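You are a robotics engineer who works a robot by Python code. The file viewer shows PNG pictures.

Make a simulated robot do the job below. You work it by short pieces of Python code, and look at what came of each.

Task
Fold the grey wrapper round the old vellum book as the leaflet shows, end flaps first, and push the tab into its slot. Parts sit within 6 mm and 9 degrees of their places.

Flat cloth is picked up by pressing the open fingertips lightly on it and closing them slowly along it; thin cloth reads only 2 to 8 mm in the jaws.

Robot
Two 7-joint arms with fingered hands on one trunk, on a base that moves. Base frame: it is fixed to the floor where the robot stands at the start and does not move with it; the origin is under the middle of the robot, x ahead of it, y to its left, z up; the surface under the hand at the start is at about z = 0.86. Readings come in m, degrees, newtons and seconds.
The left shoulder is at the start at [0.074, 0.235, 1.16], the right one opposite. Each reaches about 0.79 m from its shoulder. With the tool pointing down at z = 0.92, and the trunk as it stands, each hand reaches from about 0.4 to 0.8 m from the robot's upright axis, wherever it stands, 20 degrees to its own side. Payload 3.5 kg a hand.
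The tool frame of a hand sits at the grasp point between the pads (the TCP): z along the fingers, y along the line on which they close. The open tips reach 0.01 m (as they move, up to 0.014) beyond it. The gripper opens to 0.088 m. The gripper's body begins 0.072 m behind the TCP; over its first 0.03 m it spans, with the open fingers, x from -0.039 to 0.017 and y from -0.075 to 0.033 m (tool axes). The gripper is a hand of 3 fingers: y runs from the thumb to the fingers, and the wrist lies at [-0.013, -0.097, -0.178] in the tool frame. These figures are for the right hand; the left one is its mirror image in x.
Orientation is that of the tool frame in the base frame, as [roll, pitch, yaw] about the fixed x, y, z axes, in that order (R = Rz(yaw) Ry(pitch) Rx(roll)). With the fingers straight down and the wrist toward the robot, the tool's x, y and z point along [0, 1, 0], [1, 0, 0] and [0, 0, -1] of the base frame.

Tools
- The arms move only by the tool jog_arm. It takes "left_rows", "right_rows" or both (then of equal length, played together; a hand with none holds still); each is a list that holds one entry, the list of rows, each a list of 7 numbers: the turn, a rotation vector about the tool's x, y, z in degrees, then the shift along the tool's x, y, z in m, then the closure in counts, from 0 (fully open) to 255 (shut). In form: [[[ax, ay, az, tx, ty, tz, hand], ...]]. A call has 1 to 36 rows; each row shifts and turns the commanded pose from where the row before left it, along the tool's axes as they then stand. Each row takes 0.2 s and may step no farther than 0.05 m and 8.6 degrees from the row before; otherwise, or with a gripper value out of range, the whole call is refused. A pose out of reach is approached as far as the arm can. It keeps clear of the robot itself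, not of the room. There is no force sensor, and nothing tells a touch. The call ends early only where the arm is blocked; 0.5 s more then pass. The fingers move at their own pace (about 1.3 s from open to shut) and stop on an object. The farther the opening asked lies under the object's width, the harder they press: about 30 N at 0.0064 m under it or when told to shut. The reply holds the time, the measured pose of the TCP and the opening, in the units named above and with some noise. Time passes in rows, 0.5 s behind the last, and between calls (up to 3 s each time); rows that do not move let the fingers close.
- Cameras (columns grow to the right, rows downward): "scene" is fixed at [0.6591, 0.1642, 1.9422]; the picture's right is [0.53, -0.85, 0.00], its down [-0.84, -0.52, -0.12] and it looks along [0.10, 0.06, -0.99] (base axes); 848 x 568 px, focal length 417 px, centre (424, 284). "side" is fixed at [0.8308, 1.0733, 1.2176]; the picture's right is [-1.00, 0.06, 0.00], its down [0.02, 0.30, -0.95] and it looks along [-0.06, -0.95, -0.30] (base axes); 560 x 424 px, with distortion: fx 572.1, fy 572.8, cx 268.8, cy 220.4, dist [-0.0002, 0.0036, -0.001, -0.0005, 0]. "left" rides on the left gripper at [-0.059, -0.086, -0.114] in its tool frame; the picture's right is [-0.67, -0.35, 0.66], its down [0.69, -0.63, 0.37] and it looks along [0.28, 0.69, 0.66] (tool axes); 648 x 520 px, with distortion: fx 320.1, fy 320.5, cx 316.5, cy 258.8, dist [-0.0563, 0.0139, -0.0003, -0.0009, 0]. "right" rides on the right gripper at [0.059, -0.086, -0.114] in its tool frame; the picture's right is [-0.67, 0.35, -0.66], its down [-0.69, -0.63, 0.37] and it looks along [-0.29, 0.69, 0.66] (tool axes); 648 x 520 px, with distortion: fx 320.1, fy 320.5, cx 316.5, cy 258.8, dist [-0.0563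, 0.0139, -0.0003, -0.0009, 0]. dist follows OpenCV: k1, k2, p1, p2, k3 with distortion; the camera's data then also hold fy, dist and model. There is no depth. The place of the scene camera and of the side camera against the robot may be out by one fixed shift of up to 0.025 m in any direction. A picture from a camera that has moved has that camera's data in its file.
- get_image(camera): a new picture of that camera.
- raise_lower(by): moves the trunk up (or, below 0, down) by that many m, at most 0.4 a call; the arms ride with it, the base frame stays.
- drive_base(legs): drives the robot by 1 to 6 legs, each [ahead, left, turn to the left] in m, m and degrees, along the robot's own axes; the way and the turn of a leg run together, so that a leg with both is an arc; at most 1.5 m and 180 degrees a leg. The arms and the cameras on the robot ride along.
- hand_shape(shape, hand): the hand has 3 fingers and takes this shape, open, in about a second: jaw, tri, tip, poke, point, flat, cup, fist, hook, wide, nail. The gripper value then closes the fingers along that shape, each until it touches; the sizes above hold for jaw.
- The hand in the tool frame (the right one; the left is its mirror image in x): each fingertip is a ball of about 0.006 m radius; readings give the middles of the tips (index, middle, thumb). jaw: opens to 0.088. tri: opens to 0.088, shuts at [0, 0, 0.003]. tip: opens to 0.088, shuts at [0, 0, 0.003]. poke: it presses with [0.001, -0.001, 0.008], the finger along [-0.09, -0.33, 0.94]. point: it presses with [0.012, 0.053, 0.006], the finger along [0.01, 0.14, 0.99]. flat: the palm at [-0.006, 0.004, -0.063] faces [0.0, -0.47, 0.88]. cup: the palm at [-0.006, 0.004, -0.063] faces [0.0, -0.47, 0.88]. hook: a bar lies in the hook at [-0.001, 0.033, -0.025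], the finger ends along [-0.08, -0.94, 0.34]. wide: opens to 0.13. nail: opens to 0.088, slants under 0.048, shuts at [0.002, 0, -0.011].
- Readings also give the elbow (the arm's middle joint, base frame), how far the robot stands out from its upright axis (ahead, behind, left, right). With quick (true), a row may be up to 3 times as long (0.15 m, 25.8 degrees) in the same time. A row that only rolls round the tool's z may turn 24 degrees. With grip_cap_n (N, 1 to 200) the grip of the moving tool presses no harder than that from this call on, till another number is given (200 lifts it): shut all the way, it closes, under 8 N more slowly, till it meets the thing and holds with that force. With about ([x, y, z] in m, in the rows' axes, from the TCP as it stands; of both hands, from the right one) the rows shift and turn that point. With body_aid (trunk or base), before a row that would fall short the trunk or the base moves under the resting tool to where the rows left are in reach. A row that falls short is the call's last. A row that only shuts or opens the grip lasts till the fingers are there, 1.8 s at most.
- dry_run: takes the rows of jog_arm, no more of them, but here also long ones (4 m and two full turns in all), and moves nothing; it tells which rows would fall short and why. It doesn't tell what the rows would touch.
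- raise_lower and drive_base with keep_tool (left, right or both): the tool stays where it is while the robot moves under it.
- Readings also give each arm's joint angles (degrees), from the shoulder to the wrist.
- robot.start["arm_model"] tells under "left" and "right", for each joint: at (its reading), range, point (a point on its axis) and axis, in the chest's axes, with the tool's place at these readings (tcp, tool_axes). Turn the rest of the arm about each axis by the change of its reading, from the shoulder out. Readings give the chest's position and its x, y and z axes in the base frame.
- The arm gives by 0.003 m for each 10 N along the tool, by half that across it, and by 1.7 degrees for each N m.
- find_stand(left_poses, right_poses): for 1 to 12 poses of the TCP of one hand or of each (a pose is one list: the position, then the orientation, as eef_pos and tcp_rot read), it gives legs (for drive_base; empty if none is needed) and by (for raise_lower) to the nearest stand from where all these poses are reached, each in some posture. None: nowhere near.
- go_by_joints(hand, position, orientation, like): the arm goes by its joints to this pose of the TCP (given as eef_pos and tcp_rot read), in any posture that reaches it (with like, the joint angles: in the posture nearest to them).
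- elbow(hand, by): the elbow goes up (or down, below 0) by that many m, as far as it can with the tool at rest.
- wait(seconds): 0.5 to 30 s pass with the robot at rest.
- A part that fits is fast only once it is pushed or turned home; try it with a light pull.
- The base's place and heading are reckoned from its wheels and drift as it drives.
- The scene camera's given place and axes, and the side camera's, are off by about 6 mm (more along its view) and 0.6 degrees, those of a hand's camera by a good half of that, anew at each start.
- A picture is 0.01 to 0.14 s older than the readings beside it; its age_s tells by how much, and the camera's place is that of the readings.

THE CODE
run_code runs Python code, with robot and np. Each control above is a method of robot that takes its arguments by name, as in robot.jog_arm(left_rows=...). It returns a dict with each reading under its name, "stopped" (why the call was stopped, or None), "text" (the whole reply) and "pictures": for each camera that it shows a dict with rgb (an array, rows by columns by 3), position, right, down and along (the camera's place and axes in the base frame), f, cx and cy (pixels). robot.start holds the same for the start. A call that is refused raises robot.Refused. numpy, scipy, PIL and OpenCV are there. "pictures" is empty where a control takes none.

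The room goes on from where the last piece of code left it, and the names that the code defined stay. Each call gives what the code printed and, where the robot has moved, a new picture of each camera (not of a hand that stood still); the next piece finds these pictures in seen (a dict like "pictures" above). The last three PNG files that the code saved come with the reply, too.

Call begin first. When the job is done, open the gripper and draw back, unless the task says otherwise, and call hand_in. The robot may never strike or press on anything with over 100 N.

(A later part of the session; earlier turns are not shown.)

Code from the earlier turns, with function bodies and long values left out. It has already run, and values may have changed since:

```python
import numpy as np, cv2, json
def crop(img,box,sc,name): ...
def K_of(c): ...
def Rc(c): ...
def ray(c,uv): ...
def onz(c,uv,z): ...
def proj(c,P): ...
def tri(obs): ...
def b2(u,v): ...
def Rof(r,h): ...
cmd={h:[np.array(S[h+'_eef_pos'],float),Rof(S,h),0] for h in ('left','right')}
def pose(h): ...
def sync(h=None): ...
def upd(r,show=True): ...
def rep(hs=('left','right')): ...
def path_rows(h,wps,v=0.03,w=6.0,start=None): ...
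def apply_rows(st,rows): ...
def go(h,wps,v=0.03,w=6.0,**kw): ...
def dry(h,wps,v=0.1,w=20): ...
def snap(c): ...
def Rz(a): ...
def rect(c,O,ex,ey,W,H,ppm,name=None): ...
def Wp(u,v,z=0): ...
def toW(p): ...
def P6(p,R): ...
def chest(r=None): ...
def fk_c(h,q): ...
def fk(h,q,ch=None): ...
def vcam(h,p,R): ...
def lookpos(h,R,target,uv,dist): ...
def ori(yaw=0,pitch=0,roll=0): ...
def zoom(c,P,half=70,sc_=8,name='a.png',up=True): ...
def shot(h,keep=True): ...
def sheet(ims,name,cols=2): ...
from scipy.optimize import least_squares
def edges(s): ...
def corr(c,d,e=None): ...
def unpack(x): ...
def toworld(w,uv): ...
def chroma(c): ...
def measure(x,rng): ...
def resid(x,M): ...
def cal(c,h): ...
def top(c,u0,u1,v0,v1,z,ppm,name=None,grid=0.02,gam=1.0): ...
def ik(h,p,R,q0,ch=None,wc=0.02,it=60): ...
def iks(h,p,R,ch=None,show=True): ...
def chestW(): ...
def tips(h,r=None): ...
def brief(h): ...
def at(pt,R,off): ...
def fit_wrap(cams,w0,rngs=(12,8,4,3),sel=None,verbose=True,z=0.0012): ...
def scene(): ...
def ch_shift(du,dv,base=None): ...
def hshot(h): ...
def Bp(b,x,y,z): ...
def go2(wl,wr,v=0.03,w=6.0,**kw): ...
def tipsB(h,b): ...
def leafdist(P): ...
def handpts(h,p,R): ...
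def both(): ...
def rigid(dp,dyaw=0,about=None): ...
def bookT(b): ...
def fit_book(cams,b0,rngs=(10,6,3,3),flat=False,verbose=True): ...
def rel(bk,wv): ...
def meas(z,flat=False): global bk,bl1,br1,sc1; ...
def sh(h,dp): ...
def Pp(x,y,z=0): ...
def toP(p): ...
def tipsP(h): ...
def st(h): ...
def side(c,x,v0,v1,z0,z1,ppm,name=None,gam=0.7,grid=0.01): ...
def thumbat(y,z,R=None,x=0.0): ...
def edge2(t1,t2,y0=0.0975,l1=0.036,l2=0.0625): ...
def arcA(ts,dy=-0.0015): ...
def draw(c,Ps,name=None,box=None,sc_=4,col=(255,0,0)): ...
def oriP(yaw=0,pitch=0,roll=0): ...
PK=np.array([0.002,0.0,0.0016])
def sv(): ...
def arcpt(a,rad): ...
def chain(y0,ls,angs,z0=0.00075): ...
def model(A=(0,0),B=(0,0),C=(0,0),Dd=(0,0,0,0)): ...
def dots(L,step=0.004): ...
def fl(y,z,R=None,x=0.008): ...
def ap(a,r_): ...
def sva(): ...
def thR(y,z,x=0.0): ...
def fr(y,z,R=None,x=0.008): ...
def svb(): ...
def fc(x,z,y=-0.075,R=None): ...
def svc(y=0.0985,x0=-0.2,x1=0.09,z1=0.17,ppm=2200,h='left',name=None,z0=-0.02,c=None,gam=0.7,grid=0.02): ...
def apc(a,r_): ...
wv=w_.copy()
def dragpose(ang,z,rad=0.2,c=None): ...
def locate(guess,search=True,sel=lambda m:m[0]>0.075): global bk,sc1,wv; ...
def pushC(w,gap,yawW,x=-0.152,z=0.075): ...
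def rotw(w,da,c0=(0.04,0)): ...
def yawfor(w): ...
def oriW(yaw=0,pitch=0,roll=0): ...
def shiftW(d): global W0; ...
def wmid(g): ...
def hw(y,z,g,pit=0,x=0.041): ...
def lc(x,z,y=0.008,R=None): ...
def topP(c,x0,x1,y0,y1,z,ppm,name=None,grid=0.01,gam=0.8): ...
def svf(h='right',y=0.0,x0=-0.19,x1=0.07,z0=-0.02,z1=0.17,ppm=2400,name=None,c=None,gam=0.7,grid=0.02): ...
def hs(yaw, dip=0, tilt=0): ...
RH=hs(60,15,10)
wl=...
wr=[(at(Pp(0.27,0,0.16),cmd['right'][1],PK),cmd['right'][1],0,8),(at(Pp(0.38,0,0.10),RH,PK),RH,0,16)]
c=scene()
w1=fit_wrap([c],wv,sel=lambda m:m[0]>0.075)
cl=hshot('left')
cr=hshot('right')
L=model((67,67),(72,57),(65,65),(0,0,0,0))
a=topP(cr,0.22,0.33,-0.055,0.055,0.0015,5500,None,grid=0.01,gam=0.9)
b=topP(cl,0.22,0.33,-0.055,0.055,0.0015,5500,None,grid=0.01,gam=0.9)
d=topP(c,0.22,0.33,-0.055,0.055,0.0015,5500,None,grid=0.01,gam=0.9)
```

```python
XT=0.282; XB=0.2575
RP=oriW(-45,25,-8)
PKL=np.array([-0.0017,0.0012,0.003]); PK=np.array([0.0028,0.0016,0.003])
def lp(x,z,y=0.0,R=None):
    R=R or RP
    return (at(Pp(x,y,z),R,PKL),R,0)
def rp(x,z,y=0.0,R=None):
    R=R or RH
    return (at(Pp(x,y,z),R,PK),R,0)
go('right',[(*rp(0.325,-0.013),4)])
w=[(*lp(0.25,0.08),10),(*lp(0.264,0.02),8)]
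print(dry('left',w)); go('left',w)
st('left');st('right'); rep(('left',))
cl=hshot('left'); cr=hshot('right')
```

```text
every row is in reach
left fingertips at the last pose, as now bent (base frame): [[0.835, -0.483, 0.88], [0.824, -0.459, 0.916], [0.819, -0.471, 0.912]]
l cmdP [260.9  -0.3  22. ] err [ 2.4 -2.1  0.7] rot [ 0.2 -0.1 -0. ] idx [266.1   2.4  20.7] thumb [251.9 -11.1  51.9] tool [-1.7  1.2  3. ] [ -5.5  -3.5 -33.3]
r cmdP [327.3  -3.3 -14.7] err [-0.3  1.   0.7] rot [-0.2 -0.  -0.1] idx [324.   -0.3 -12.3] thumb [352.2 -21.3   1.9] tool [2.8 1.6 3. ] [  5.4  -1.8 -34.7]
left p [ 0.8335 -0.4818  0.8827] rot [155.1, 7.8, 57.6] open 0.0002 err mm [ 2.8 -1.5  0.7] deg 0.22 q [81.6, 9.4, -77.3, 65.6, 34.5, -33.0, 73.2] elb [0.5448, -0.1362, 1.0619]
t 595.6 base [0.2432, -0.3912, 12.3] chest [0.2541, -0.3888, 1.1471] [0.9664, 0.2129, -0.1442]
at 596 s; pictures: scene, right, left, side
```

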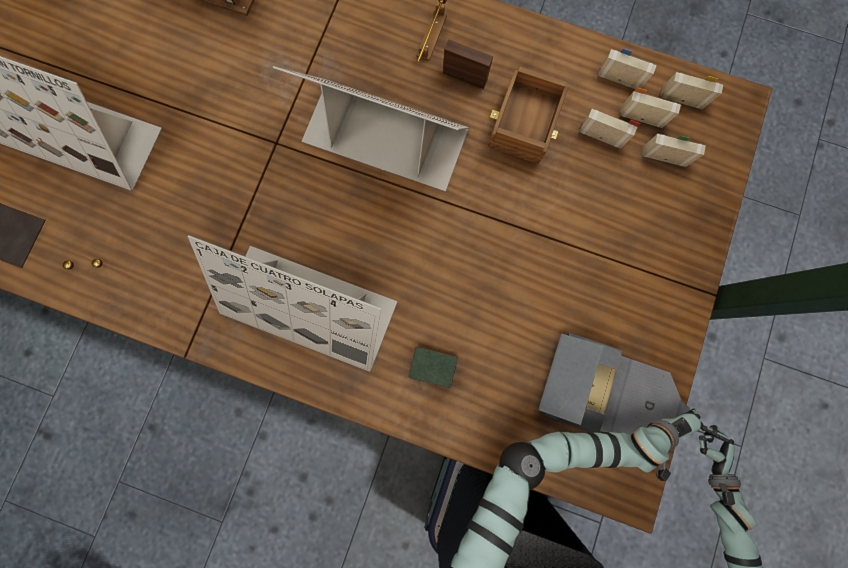

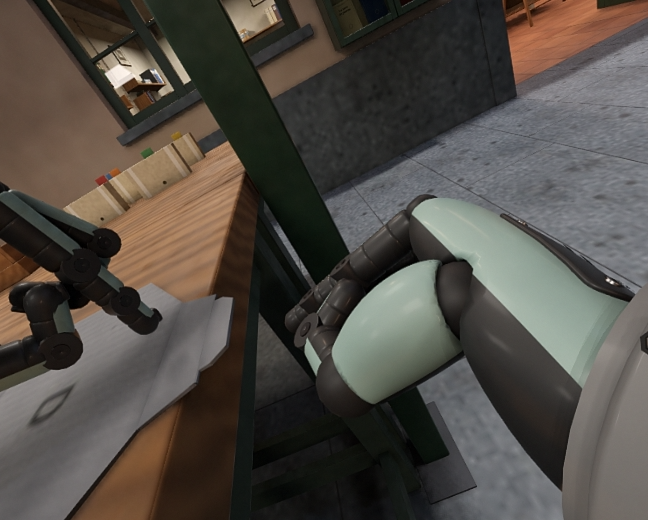

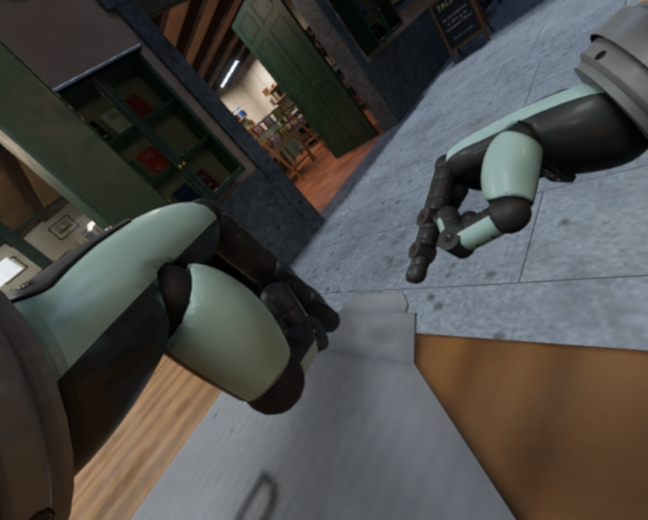

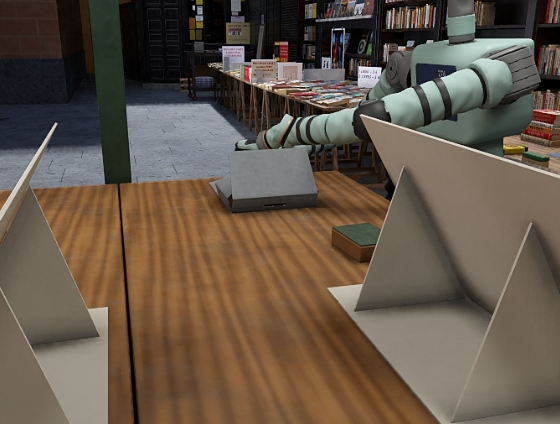

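```python
go('left',[(*lp(0.2635,0.010),4),(*lp(0.2635,0.0035),4)])
st('left')
def tg(th,s=0.008,X=None,r=0.0075):
    X=XT if X is None else X
    t=np.radians(th)
    return (X+s*np.cos(t)+r*np.sin(t), 0.00075+s*np.sin(t)-r*np.cos(t))
w=[(*rp(0.305,-0.013),5),(*rp(0.2925,-0.011),5)]
print(dry('right',w)); go('right',w); st('right')
cr0=hshot('right')
go('right',[(*rp(*tg(15,0.009)),3),(*rp(*tg(30,0.009)),2),(*rp(*tg(45,0.0085)),2)]); st('right'); st('left')
cl=hshot('left'); cr=hshot('right')
def crop(c,P,half=70,s=5):
    return np.array(zoom(c,P,half=half,sc_=s,name=None,up=False))
try:
    sheet([crop(cr0,Pp(0.285,0,0.005)),crop(cr,Pp(0.285,0,0.005)),crop(cl,Pp(0.285,0,0.005))],'a.png',cols=3)
except Exception as e: print('ERR',e)
```

```text
l cmdP [260.4  -0.3   5.5] err [ 3.1 -1.7  2.1] rot [ 0.1 -0.1 -0.1] idx [265.2   3.1   5.6] thumb [251.  -10.4  36.8] tool [-1.7  1.2  3. ] [ -5.5  -3.5 -33.3]
every row is in reach
right fingertips at the last pose, as now bent (base frame): [[0.837, -0.509, 0.849], [0.819, -0.55, 0.852], [0.823, -0.541, 0.863]]
r cmdP [294.8  -3.3 -12.7] err [-0.2  2.7  0. ] rot [-0.  -0.1 -0.1] idx [289.8  -0.2 -11. ] thumb [318.1 -21.3   3.1] tool [2.8 1.6 3. ] [  5.4  -1.8 -34.7]
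r cmdP [295.6  -3.3  -0.3] err [ 0.6  2.7 -0.6] rot [-0.1 -0.1 -0.1] idx [290.6   0.6   0.8] thumb [318.8 -20.5  15. ] tool [2.8 1.6 3. ] [  5.4  -1.8 -34.7]
l cmdP [260.4  -0.3   5.5] err [ 2.7 -0.8  3.2] rot [ 0.  -0.1 -0.1] idx [263.7   2.    6.3] thumb [250.  -10.9  37.9] tool [-1.7  0.2  3. ] [ -5.5  -3.5 -33.3]
ERR setting an array element with a sequence. The requested array has an inhomogeneous shape after 1 dimensions. The detected shape was (2,) + inhomogeneous part.
at 602 s; pictures: scene, right, left, side
```

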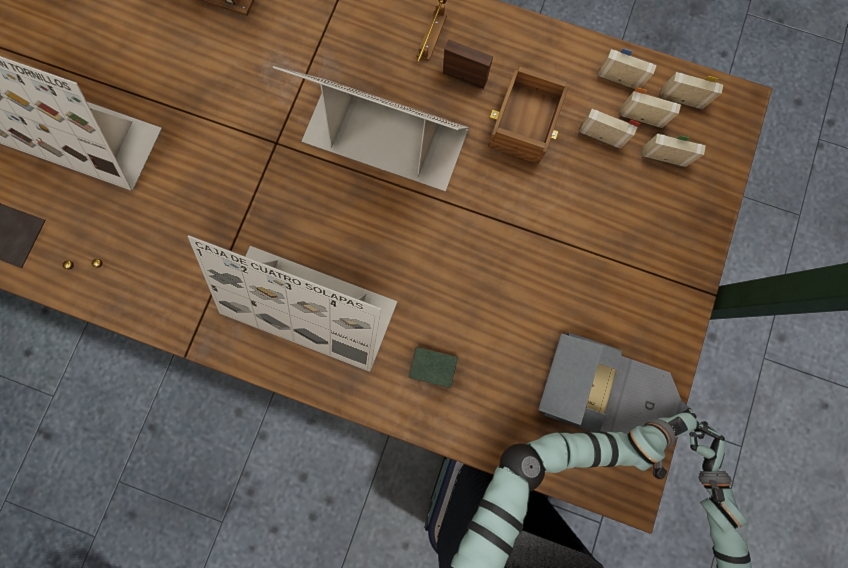

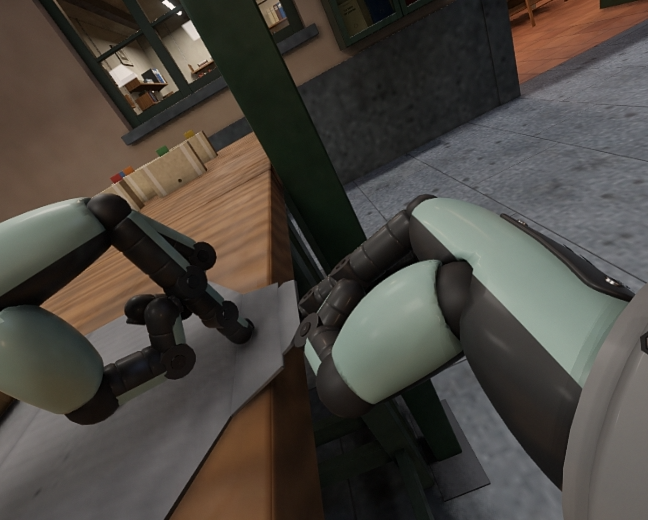

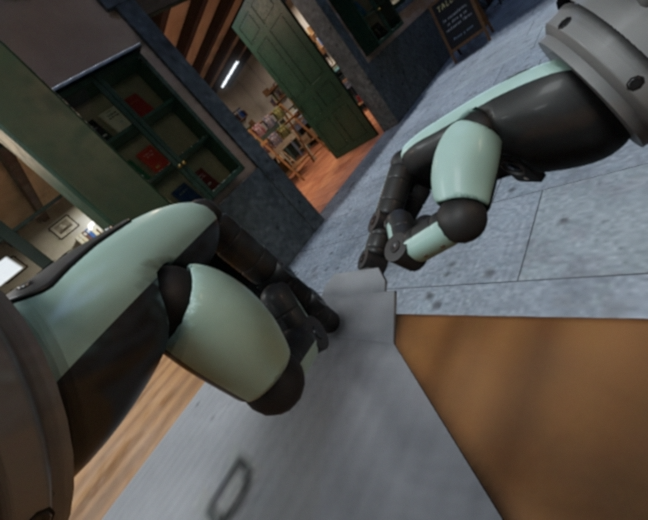

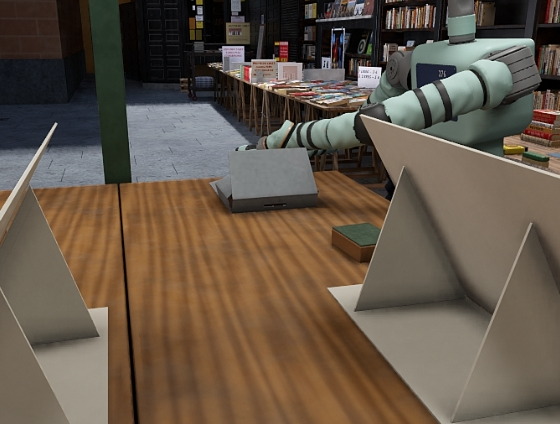

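```python
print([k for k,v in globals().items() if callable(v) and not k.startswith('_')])
print(cr.keys())
```

```text
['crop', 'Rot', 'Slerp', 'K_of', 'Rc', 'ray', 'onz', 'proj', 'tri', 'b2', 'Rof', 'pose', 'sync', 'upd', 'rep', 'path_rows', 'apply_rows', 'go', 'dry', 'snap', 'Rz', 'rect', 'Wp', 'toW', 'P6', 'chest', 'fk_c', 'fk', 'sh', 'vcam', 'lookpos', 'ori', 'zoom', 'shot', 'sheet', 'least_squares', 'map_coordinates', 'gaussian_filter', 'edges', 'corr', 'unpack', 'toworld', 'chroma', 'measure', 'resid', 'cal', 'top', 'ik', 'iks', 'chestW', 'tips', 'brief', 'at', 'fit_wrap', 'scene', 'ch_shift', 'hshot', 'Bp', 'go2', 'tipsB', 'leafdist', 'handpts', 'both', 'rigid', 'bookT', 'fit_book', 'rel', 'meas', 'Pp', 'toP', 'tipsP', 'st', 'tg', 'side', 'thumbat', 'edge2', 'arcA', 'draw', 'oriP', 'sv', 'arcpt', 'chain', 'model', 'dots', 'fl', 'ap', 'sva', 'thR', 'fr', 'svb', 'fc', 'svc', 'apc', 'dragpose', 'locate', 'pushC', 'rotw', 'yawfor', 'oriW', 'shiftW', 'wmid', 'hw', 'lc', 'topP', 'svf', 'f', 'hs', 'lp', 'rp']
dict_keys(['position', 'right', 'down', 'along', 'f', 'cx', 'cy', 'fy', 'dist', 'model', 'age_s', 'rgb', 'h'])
at 602 s; pictures: none, as the robot has not moved
```

```python
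import cv2
def endmodel(xb,zb,a_tab,a_tg,y0=0.0015,sgn=1,a0=0):
    # outline of tab+tongue starting at tab crease (xb,zb); angles: direction in x-z plane from +x, ccw
    t1=np.radians(a0+a_tab); t2=np.radians(a0+a_tab+a_tg)
    p0=np.array([xb,zb]); p1=p0+0.0248*np.array([np.cos(t1),np.sin(t1)]); d2=np.array([np.cos(t2),np.sin(t2)])
    p2=p1+0.0055*d2; p3=p1+0.0125*d2
    pts=[(p0,0.040),(p1,0.030),(p1,0.024),(p2,0.0235),(p3,0.0175),(p3,-0.0175),(p2,-0.0235),(p1,-0.024),(p1,-0.030),(p0,-0.040),(p0,0.040)]
    L=[np.array([Pp(p[0],y+y0,p[1]) for p,y in pts]),np.array([Pp(p1[0],y0+0.024,p1[1]),Pp(p1[0],y0-0.024,p1[1])])]
    return L
def crop(c,P,half=70,s=5,L=None,gam=0.7,cols=((255,0,0),(0,255,0),(0,128,255))):
    uv=np.array(proj(c,np.array([P]))).reshape(-1)[:2]
    u0,v0=int(uv[0]-half),int(uv[1]-half)
    M=np.array([[s,0,-u0*s+(s-1)/2],[0,s,-v0*s+(s-1)/2]],float)
    im=cv2.warpAffine(c['rgb'],M,(2*half*s,2*half*s),flags=cv2.INTER_CUBIC)
    im=(255*(im/255.)**gam).astype(np.uint8).copy()
    for k,Ls in enumerate(L or []):
        for poly in Ls:
            for a,b in zip(poly[:-1],poly[1:]):
                n=max(2,int(np.linalg.norm(b-a)/0.002)+1)
                for q in np.linspace(a,b,n):
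                    u=np.array(proj(c,np.array([q]))).reshape(-1)[:2]
                    x=M@np.r_[u,1]
                    cv2.circle(im,(int(round(x[0])),int(round(x[1]))),1,cols[k%3],-1)
    return im
P0=Pp(0.28,0,0.005)
L=[endmodel(XB,0.0015,8,45)]
sheet([crop(cr0,P0,L=[endmodel(XB,0.0015,0,0)],half=80,s=4),crop(cr,P0,L=L,half=80,s=4),crop(cl,P0,L=L,half=80,s=4)],'a.png',cols=3)
```

```text
at 602 s; pictures: a.png
```

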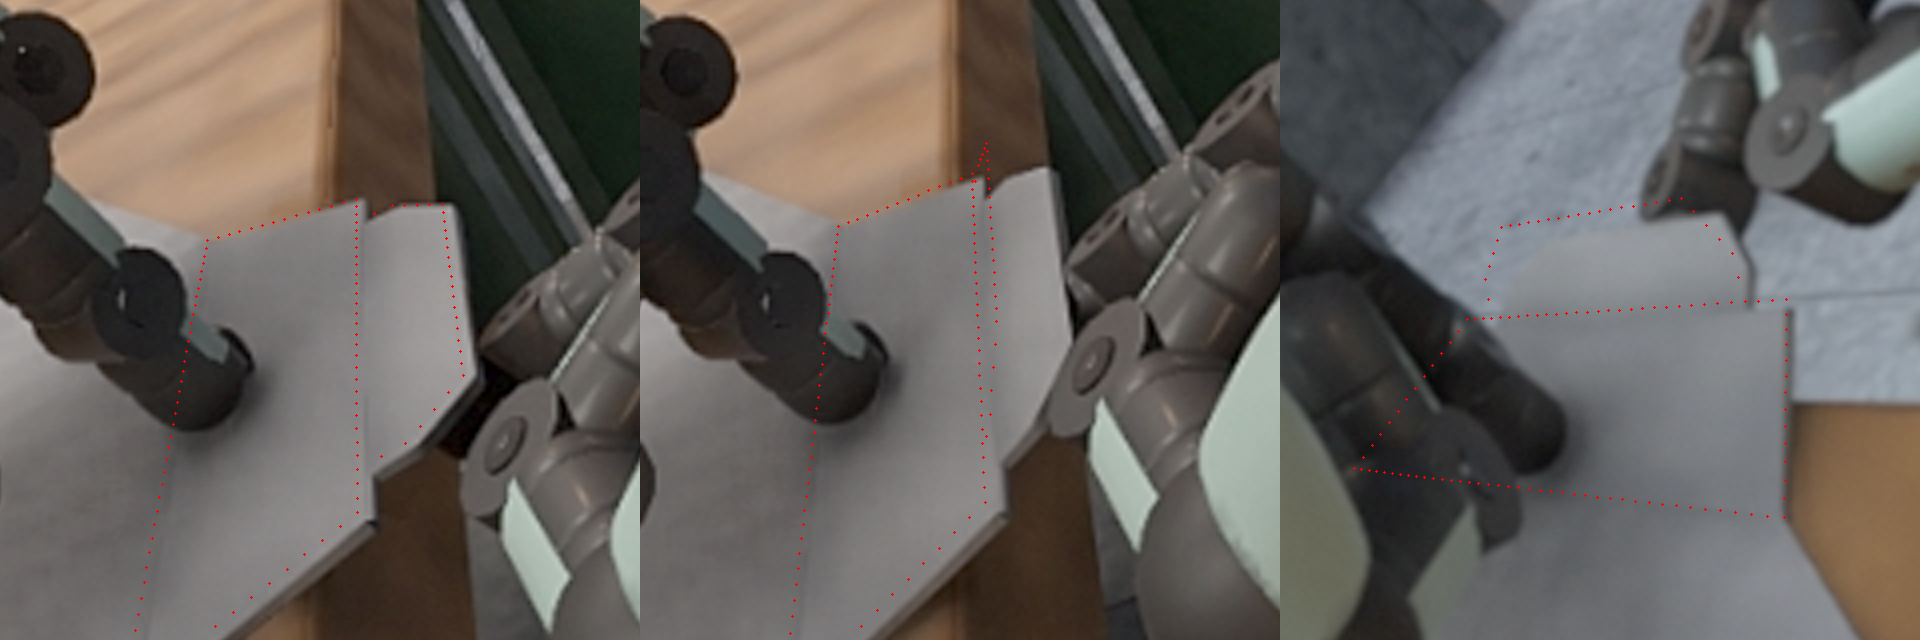

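```python
go('right',[(*rp(0.295,-0.011),4)])
go('left',[(*lp(0.2625,0.013),3),(*lp(0.2690,0.013),3),(*lp(0.2690,0.0),5)])
st('left'); st('right')
DX=0.0022
def rt(th,s=0.009,X=None,dx=None):
    x,z=tg(th,s,X,r=0.007)
    return rp(x+(DX if dx is None else dx),z)
go('right',[(*rt(0,0.010),2),(*rt(15,0.0095),2),(*rt(30),2),(*rt(45),2)]); st('right'); st('left')
cl=hshot('left'); cr=hshot('right')
L=[endmodel(XB+0.0005,0.0015,2,43)]
sheet([crop(cr,P0,L=L,half=80,s=4),crop(cl,P0,L=L,half=80,s=4)],'a.png',cols=2)
```

```text
l cmdP [265.9  -0.3   2. ] err [0.5 0.6 6.9] rot [-0.1 -0.2 -0.1] idx [266.6  -1.4   7.2] thumb [254.1 -13.1  38. ] tool [-1.8 -1.1  1.6] [ -5.5  -3.5 -33.3]
r cmdP [297.3  -3.3 -12.7] err [-0.6  2.8  1.9] rot [-0.1 -0.1  0. ] idx [292.2  -0.6  -9.1] thumb [320.5 -21.6   5.1] tool [2.8 1.6 3. ] [  5.4  -1.8 -34.7]
r cmdP [297.8  -3.3   0.5] err [-0.8  3.5  0.6] rot [-0.2 -0.  -0.1] idx [292.4  -0.3   2.4] thumb [320.2 -21.9  17. ] tool [2.4 2.2 3.1] [  5.4  -1.8 -34.7]
l cmdP [265.9  -0.3   2. ] err [0.4 0.7 6.7] rot [ 0.  -0.1 -0.1] idx [268.6   0.5   7.1] thumb [254.  -13.1  37.9] tool [-1.9  1.6  2.8] [ -5.5  -3.5 -33.3]
at 607 s; pictures: scene, left, side, a.png
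```

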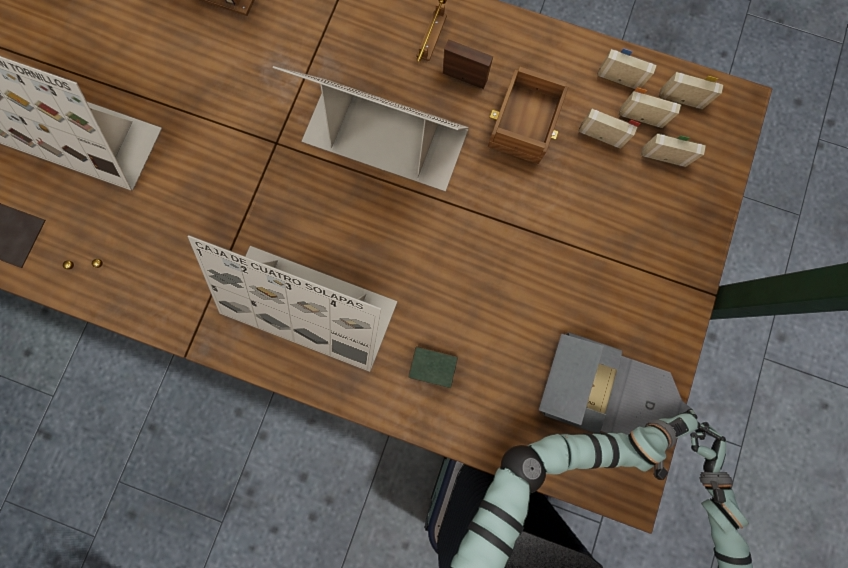

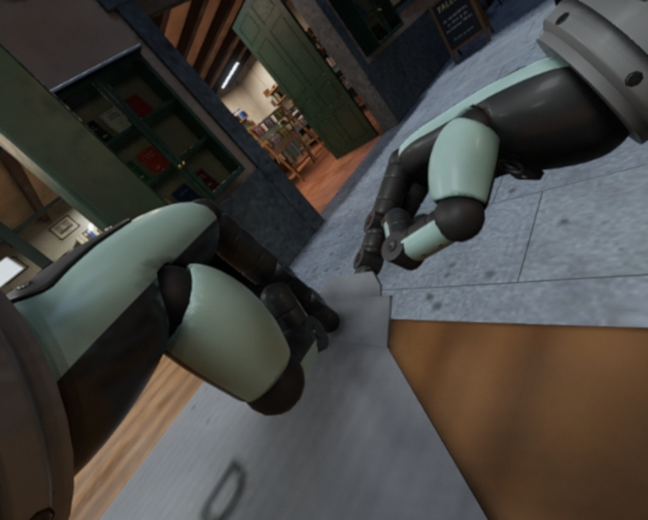

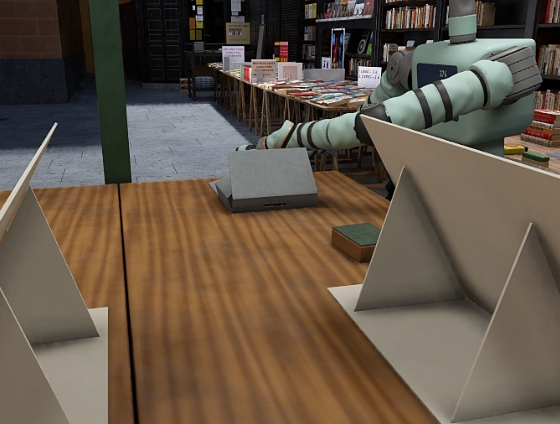

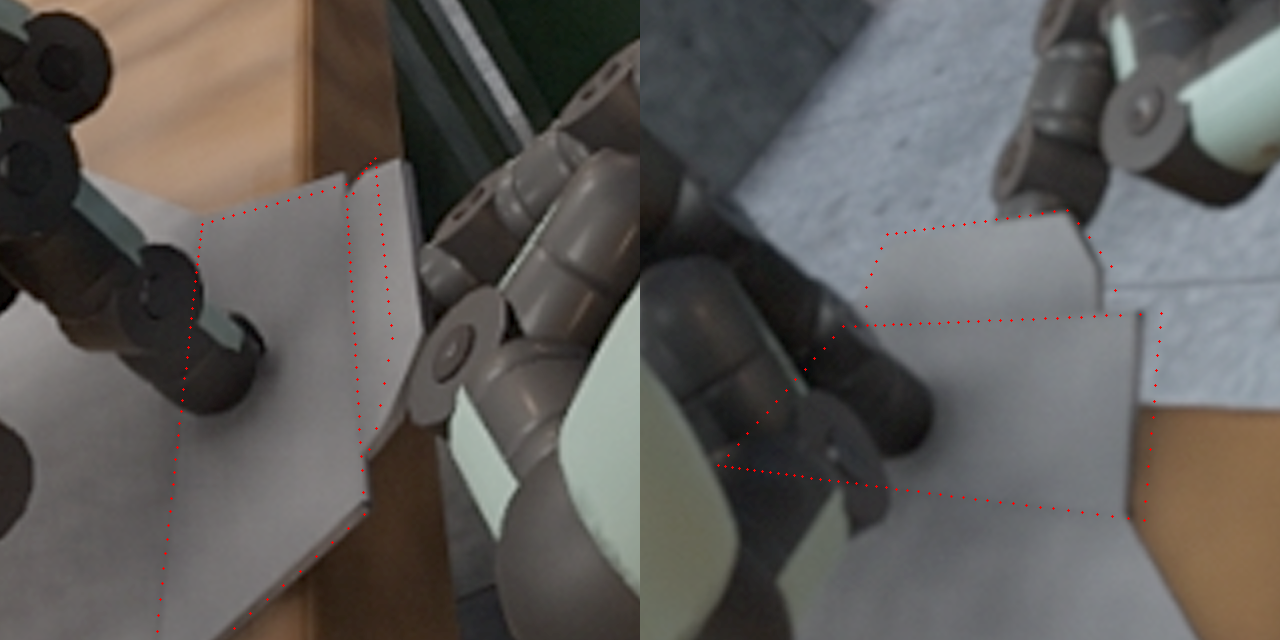

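```python
go('right',[(*rt(60),2),(*rt(75),2),(*rt(90,0.0085),2)]); st('right'); st('left')
cl=hshot('left'); cr=hshot('right')
L=[endmodel(XB+0.0005,0.0015,1,75)]
sheet([crop(cr,P0,L=L,half=80,s=4),crop(cl,P0,L=L,half=80,s=4)],'a.png',cols=2)
```

```text
r cmdP [293.5  -3.3   7.5] err [1.3 0.1 2.6] rot [-0.3 -0.3 -0. ] idx [290.9  -1.2  10.9] thumb [319.3 -19.8  26. ] tool [ 1.6 -0.6  2.2] [  5.4  -1.8 -34.7]
l cmdP [265.9  -0.3   2. ] err [2.  1.1 5.4] rot [ 0.  -0.1 -0.1] idx [268.2   2.1   5.8] thumb [253.7 -11.6  36.6] tool [-1.9  1.6  2.8] [ -5.5  -3.5 -33.3]
at 609 s; pictures: scene, right, side, a.png
```

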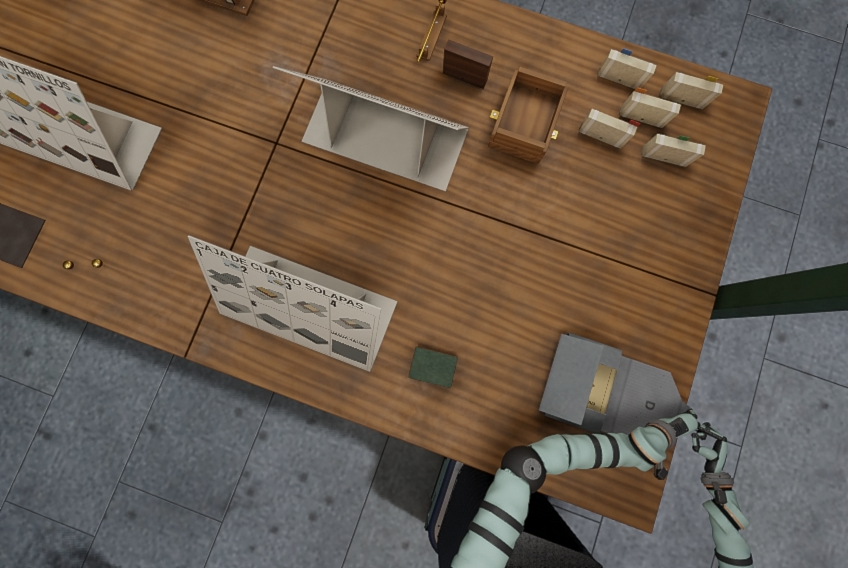

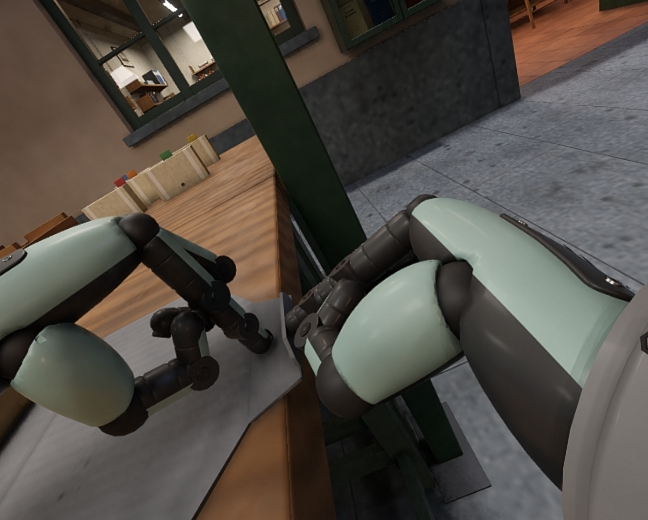

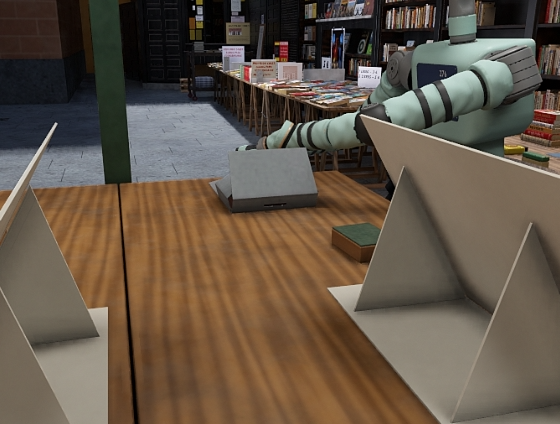

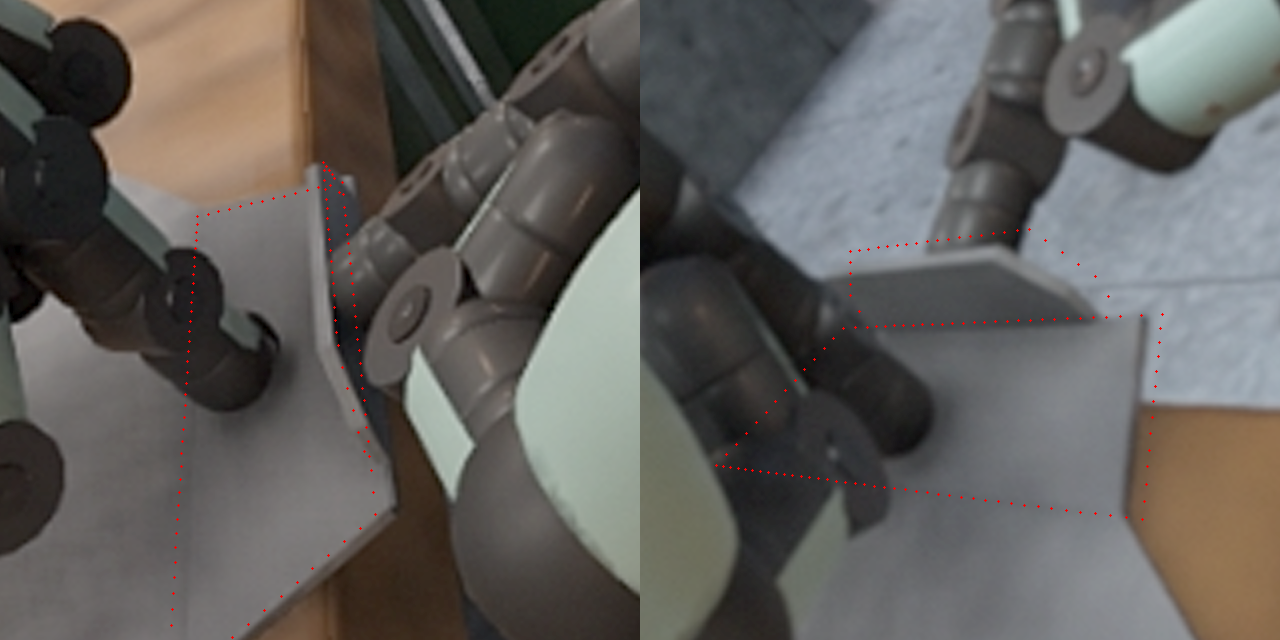

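```python
go('right',[(*rp(0.2885,0.0092),2),(*rp(0.2855,0.0095),2)]); st('right'); st('left')
cl=hshot('left'); cr=hshot('right')
L=[endmodel(XB+0.0008,0.001,0,100),endmodel(XB+0.0008,0.001,0,120)]
sheet([crop(cr,P0,L=L,half=60,s=6),crop(cl,P0,L=L,half=60,s=6)],'a.png',cols=2)
```

```text
r cmdP [287.8  -3.3   7.8] err [1.4 1.3 1.7] rot [-0.1 -0.3 -0.1] idx [284.2  -1.2  11.1] thumb [312.3 -19.7  25.3] tool [ 2.2 -0.6  1.7] [  5.4  -1.8 -34.7]
l cmdP [265.9  -0.3   2. ] err [2.2 0.5 5. ] rot [ 0.  -0.1 -0.1] idx [268.8   2.3   5.4] thumb [254.2 -11.3  36.2] tool [-1.9  1.6  2.8] [ -5.5  -3.5 -33.3]
at 610 s; pictures: scene, right, side, a.png
```

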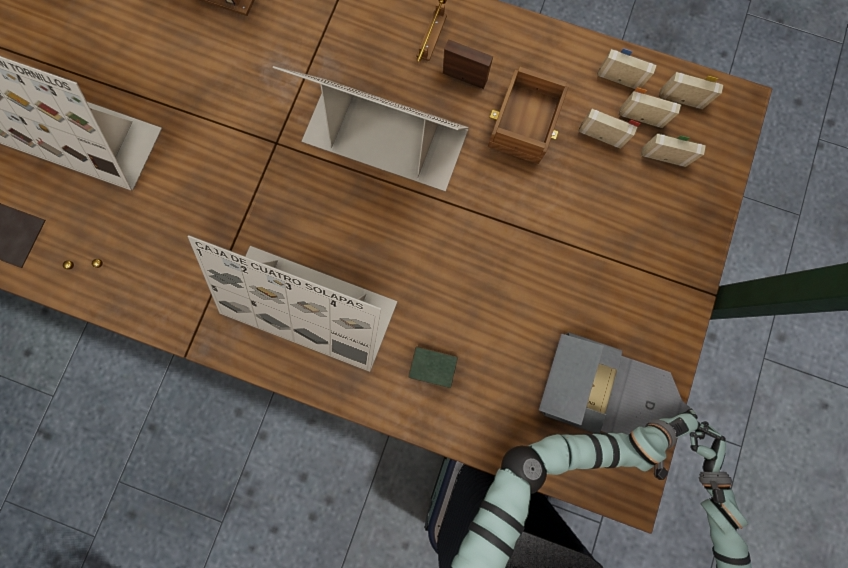

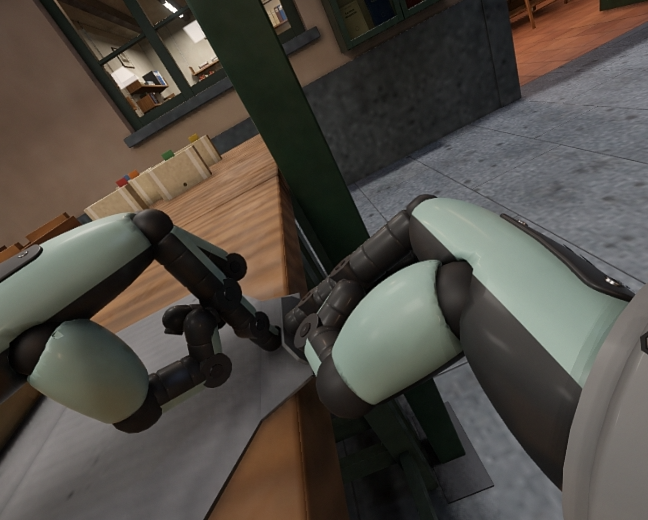

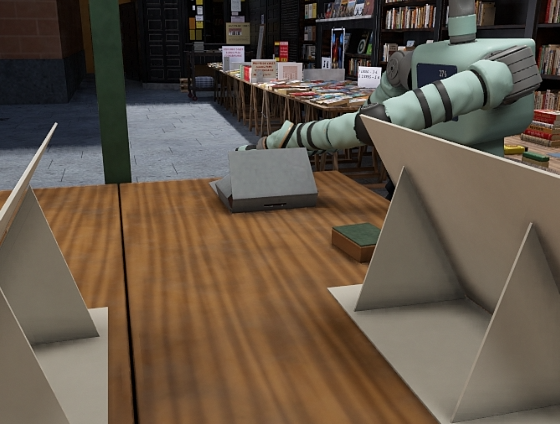

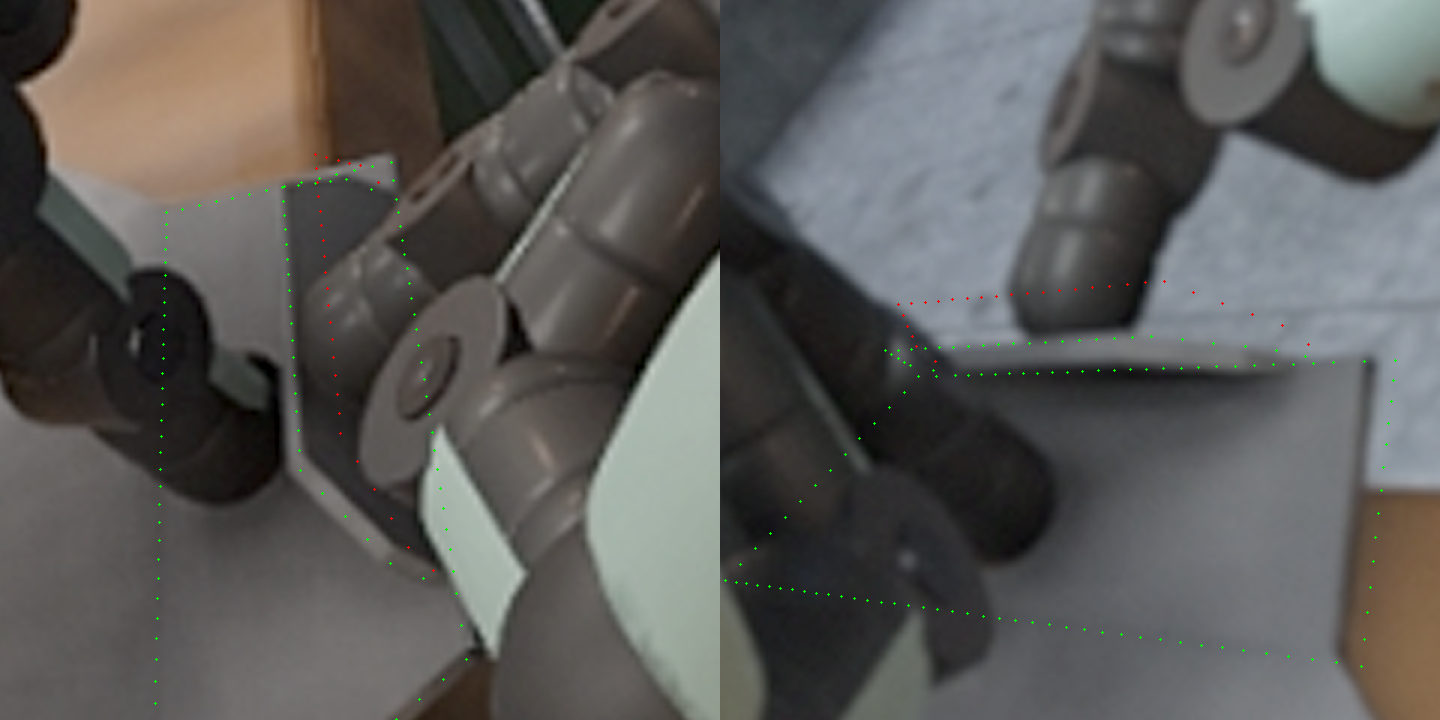

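```python
go('right',[(*rp(0.294,0.0095),3),(*rp(0.305,0.0095),3)]); st('right'); st('left')
cl=hshot('left'); cr=hshot('right')
L=[endmodel(XB+0.0008,0.001,0,90),endmodel(XB+0.0008,0.001,0,105)]
sheet([crop(cr,P0,L=L,half=60,s=6),crop(cl,P0,L=L,half=60,s=6)],'a.png',cols=2)
```

```text
r cmdP [307.3  -3.3   7.8] err [2.  2.9 0.2] rot [-0.2 -0.2 -0. ] idx [302.    1.3   9.1] thumb [330.3 -19.   23.9] tool [2.1 0.9 2.9] [  5.4  -1.8 -34.7]
l cmdP [265.9  -0.3   2. ] err [1.2 1.7 5.4] rot [ 0.  -0.1 -0.1] idx [267.1   2.4   5.4] thumb [253.1 -12.4  36.6] tool [-0.7  1.9  3.2] [ -5.5  -3.5 -33.3]
at 613 s; pictures: scene, right, side, a.png
```

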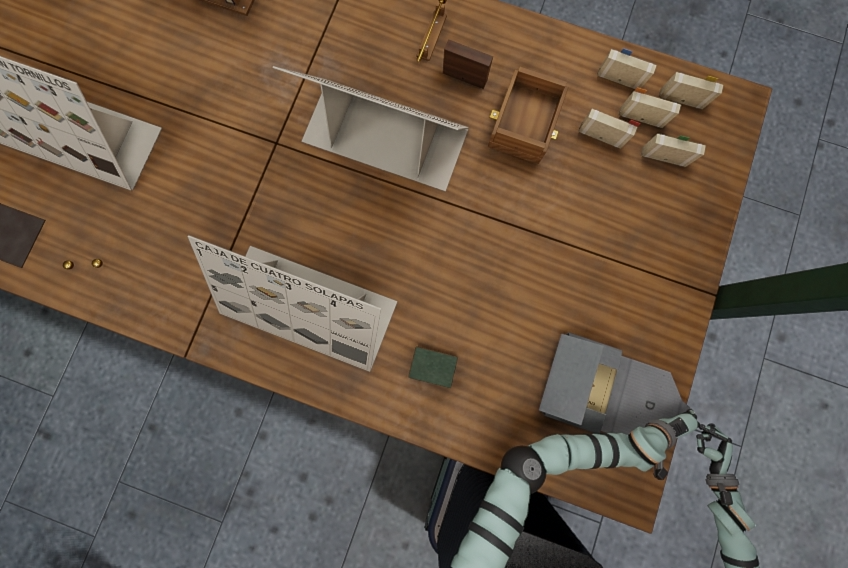

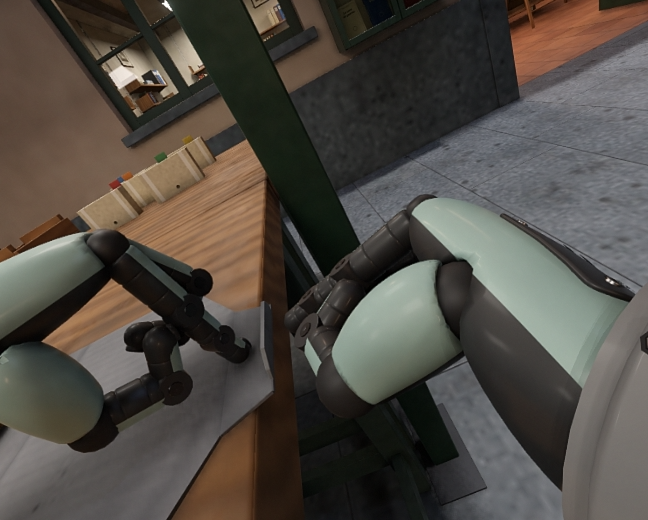

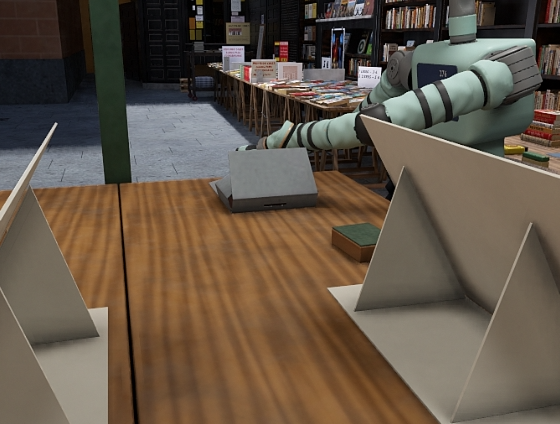

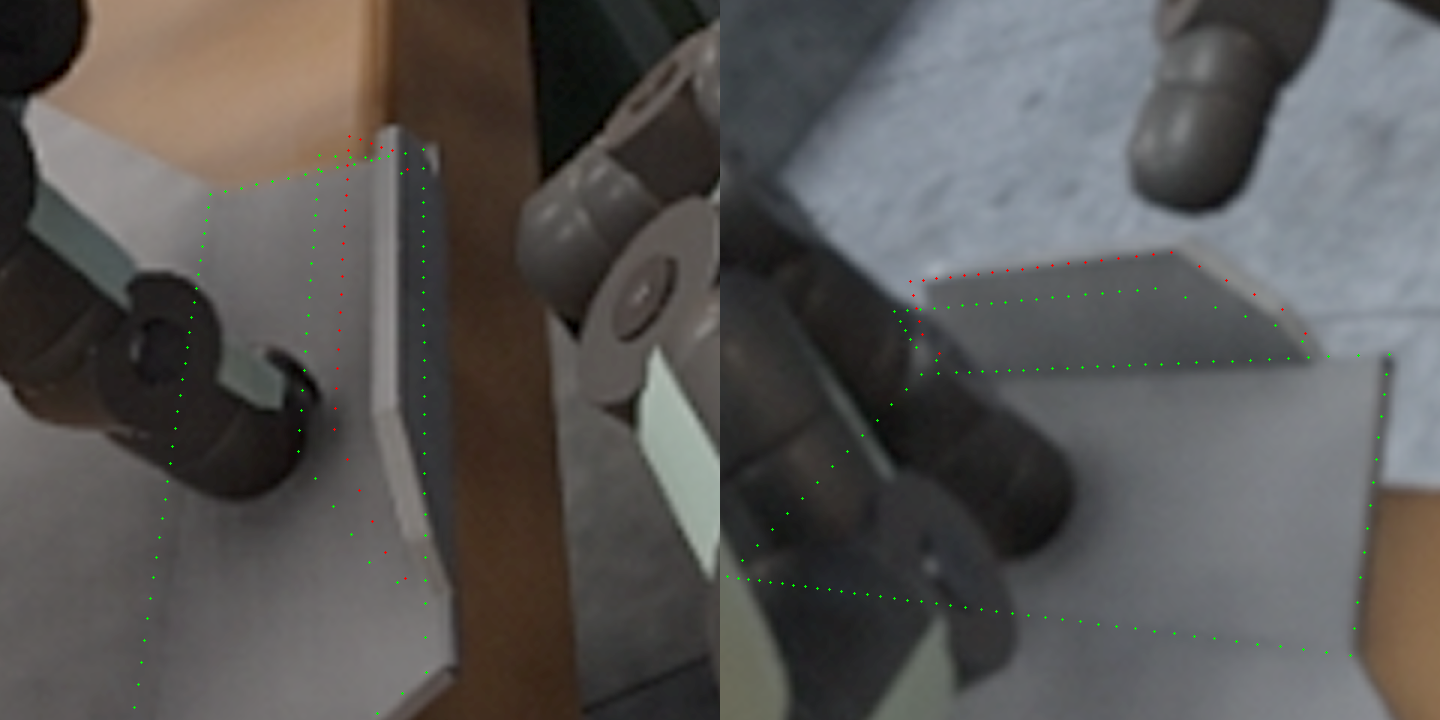

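```python
def uncrop(c,P,half,s,pts):
    uv=np.array(proj(c,np.array([P]))).reshape(-1)[:2]
    u0,v0=int(uv[0]-half),int(uv[1]-half)
    return np.array([[(x-(s-1)/2)/s+u0,(y-(s-1)/2)/s+v0] for x,y in pts])
def keypts(xb,zb,a_tab,a_tg,y0):
    t1=np.radians(a_tab); t2=np.radians(a_tab+a_tg)
    p0=np.array([xb,zb]); d1=np.array([np.cos(t1),np.sin(t1)]); p1=p0+0.0248*d1; d2=np.array([np.cos(t2),np.sin(t2)])
    p2=p1+0.0055*d2; p3=p1+0.0125*d2
    K={}
    for n,p,y in (('cr',p0,0.040),('tab',p1,0.030),('root',p1,0.024),('sh',p2,0.0235),('tip',p3,0.0175)):
        K[n+'N']=Pp(p[0],y0-y,p[1]); K[n+'F']=Pp(p[0],y0+y,p[1])
    return K
def fitend(c,obs,x0,free):
    x0=np.array(x0,float); sc=np.array([1e-3,1e-3,1,1,1e-3])
    def f(z):
        x=x0.copy(); x[free]=x0[free]+z*sc[free]
        K=keypts(*x)
        return np.concatenate([np.array(proj(c,np.array([K[n]]))).reshape(-1)[:2]-uv for n,uv in obs.items()]+[0.05*z*(sc[free]<1)])
    r=least_squares(f,np.zeros(len(free))); x=x0.copy(); x[free]+=r.x*sc[free]
    print(np.round(x/sc,1),'rms',np.round(np.sqrt(np.mean(r.fun**2)),2)); return x
o=dict(zip(['tipN','tipF','shN','tabN','tabF'],uncrop(cr,P0,60,6,[(385,410),(388,130),(418,535),(455,668),(435,150)])))
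fitend(cr,o,[XB,0.00075,0,85,0.0015],[0,1,3,4])
o=dict(zip(['tipN','tipF','shN','tabN','crN'],uncrop(cl,P0,60,6,[(1182-720,245),(920-720,283),(1279-720,311),(1389-720,357),(1354-720,660)])))
fitend(cl,o,[XB,0.00075,0,85,0.0015],[0,1,3,4])
```

```text
[259.   -1.1   0.   80.7   3.4] rms 0.53
[258.5   0.2   0.   85.6   2.2] rms 0.45
at 613 s; pictures: none, as the robot has not moved
```

```python
go('left',[(*lp(0.2680,0.0095),3),(*lp(0.2635,0.0105),3),(*lp(0.2635,0.0),4)]); st('left')
go('right',[(*rp(0.292,0.009),3),(*rp(0.2865,0.0095),3),(*rp(0.2835,0.0092),3)]); st('right'); st('left')
cl=hshot('left'); cr=hshot('right')
L=[endmodel(XB+0.001,0.0005,0,120,0.0025),endmodel(XB+0.001,0.0005,0,135,0.0025)]
sheet([crop(cr,P0,L=L,half=60,s=6),crop(cl,P0,L=L,half=60,s=6)],'a.png',cols=2)
```

```text
l cmdP [260.4  -0.3   2. ] err [ 1.8 -1.2  5.3] rot [ 0.  -0.1 -0.1] idx [263.6   0.    5.7] thumb [250.4 -11.8  36.5] tool [-2.2 -0.5  1.9] [ -5.5  -3.5 -33.3]
r cmdP [285.8  -3.3   7.5] err [-0.  -2.2  1.6] rot [-0.2 -0.3 -0.2] idx [285.9   0.2   9.3] thumb [313.8 -21.2  25. ] tool [1.3 1.9 3.4] [  5.4  -1.8 -34.7]
l cmdP [260.4  -0.3   2. ] err [ 1.7 -1.3  5.3] rot [ 0.1 -0.2  0. ] idx [263.7   0.    5.7] thumb [250.6 -11.8  36.5] tool [-2.2 -0.5  1.9] [ -5.5  -3.5 -33.3]
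at 617 s; pictures: scene, right, left, side, a.png
```

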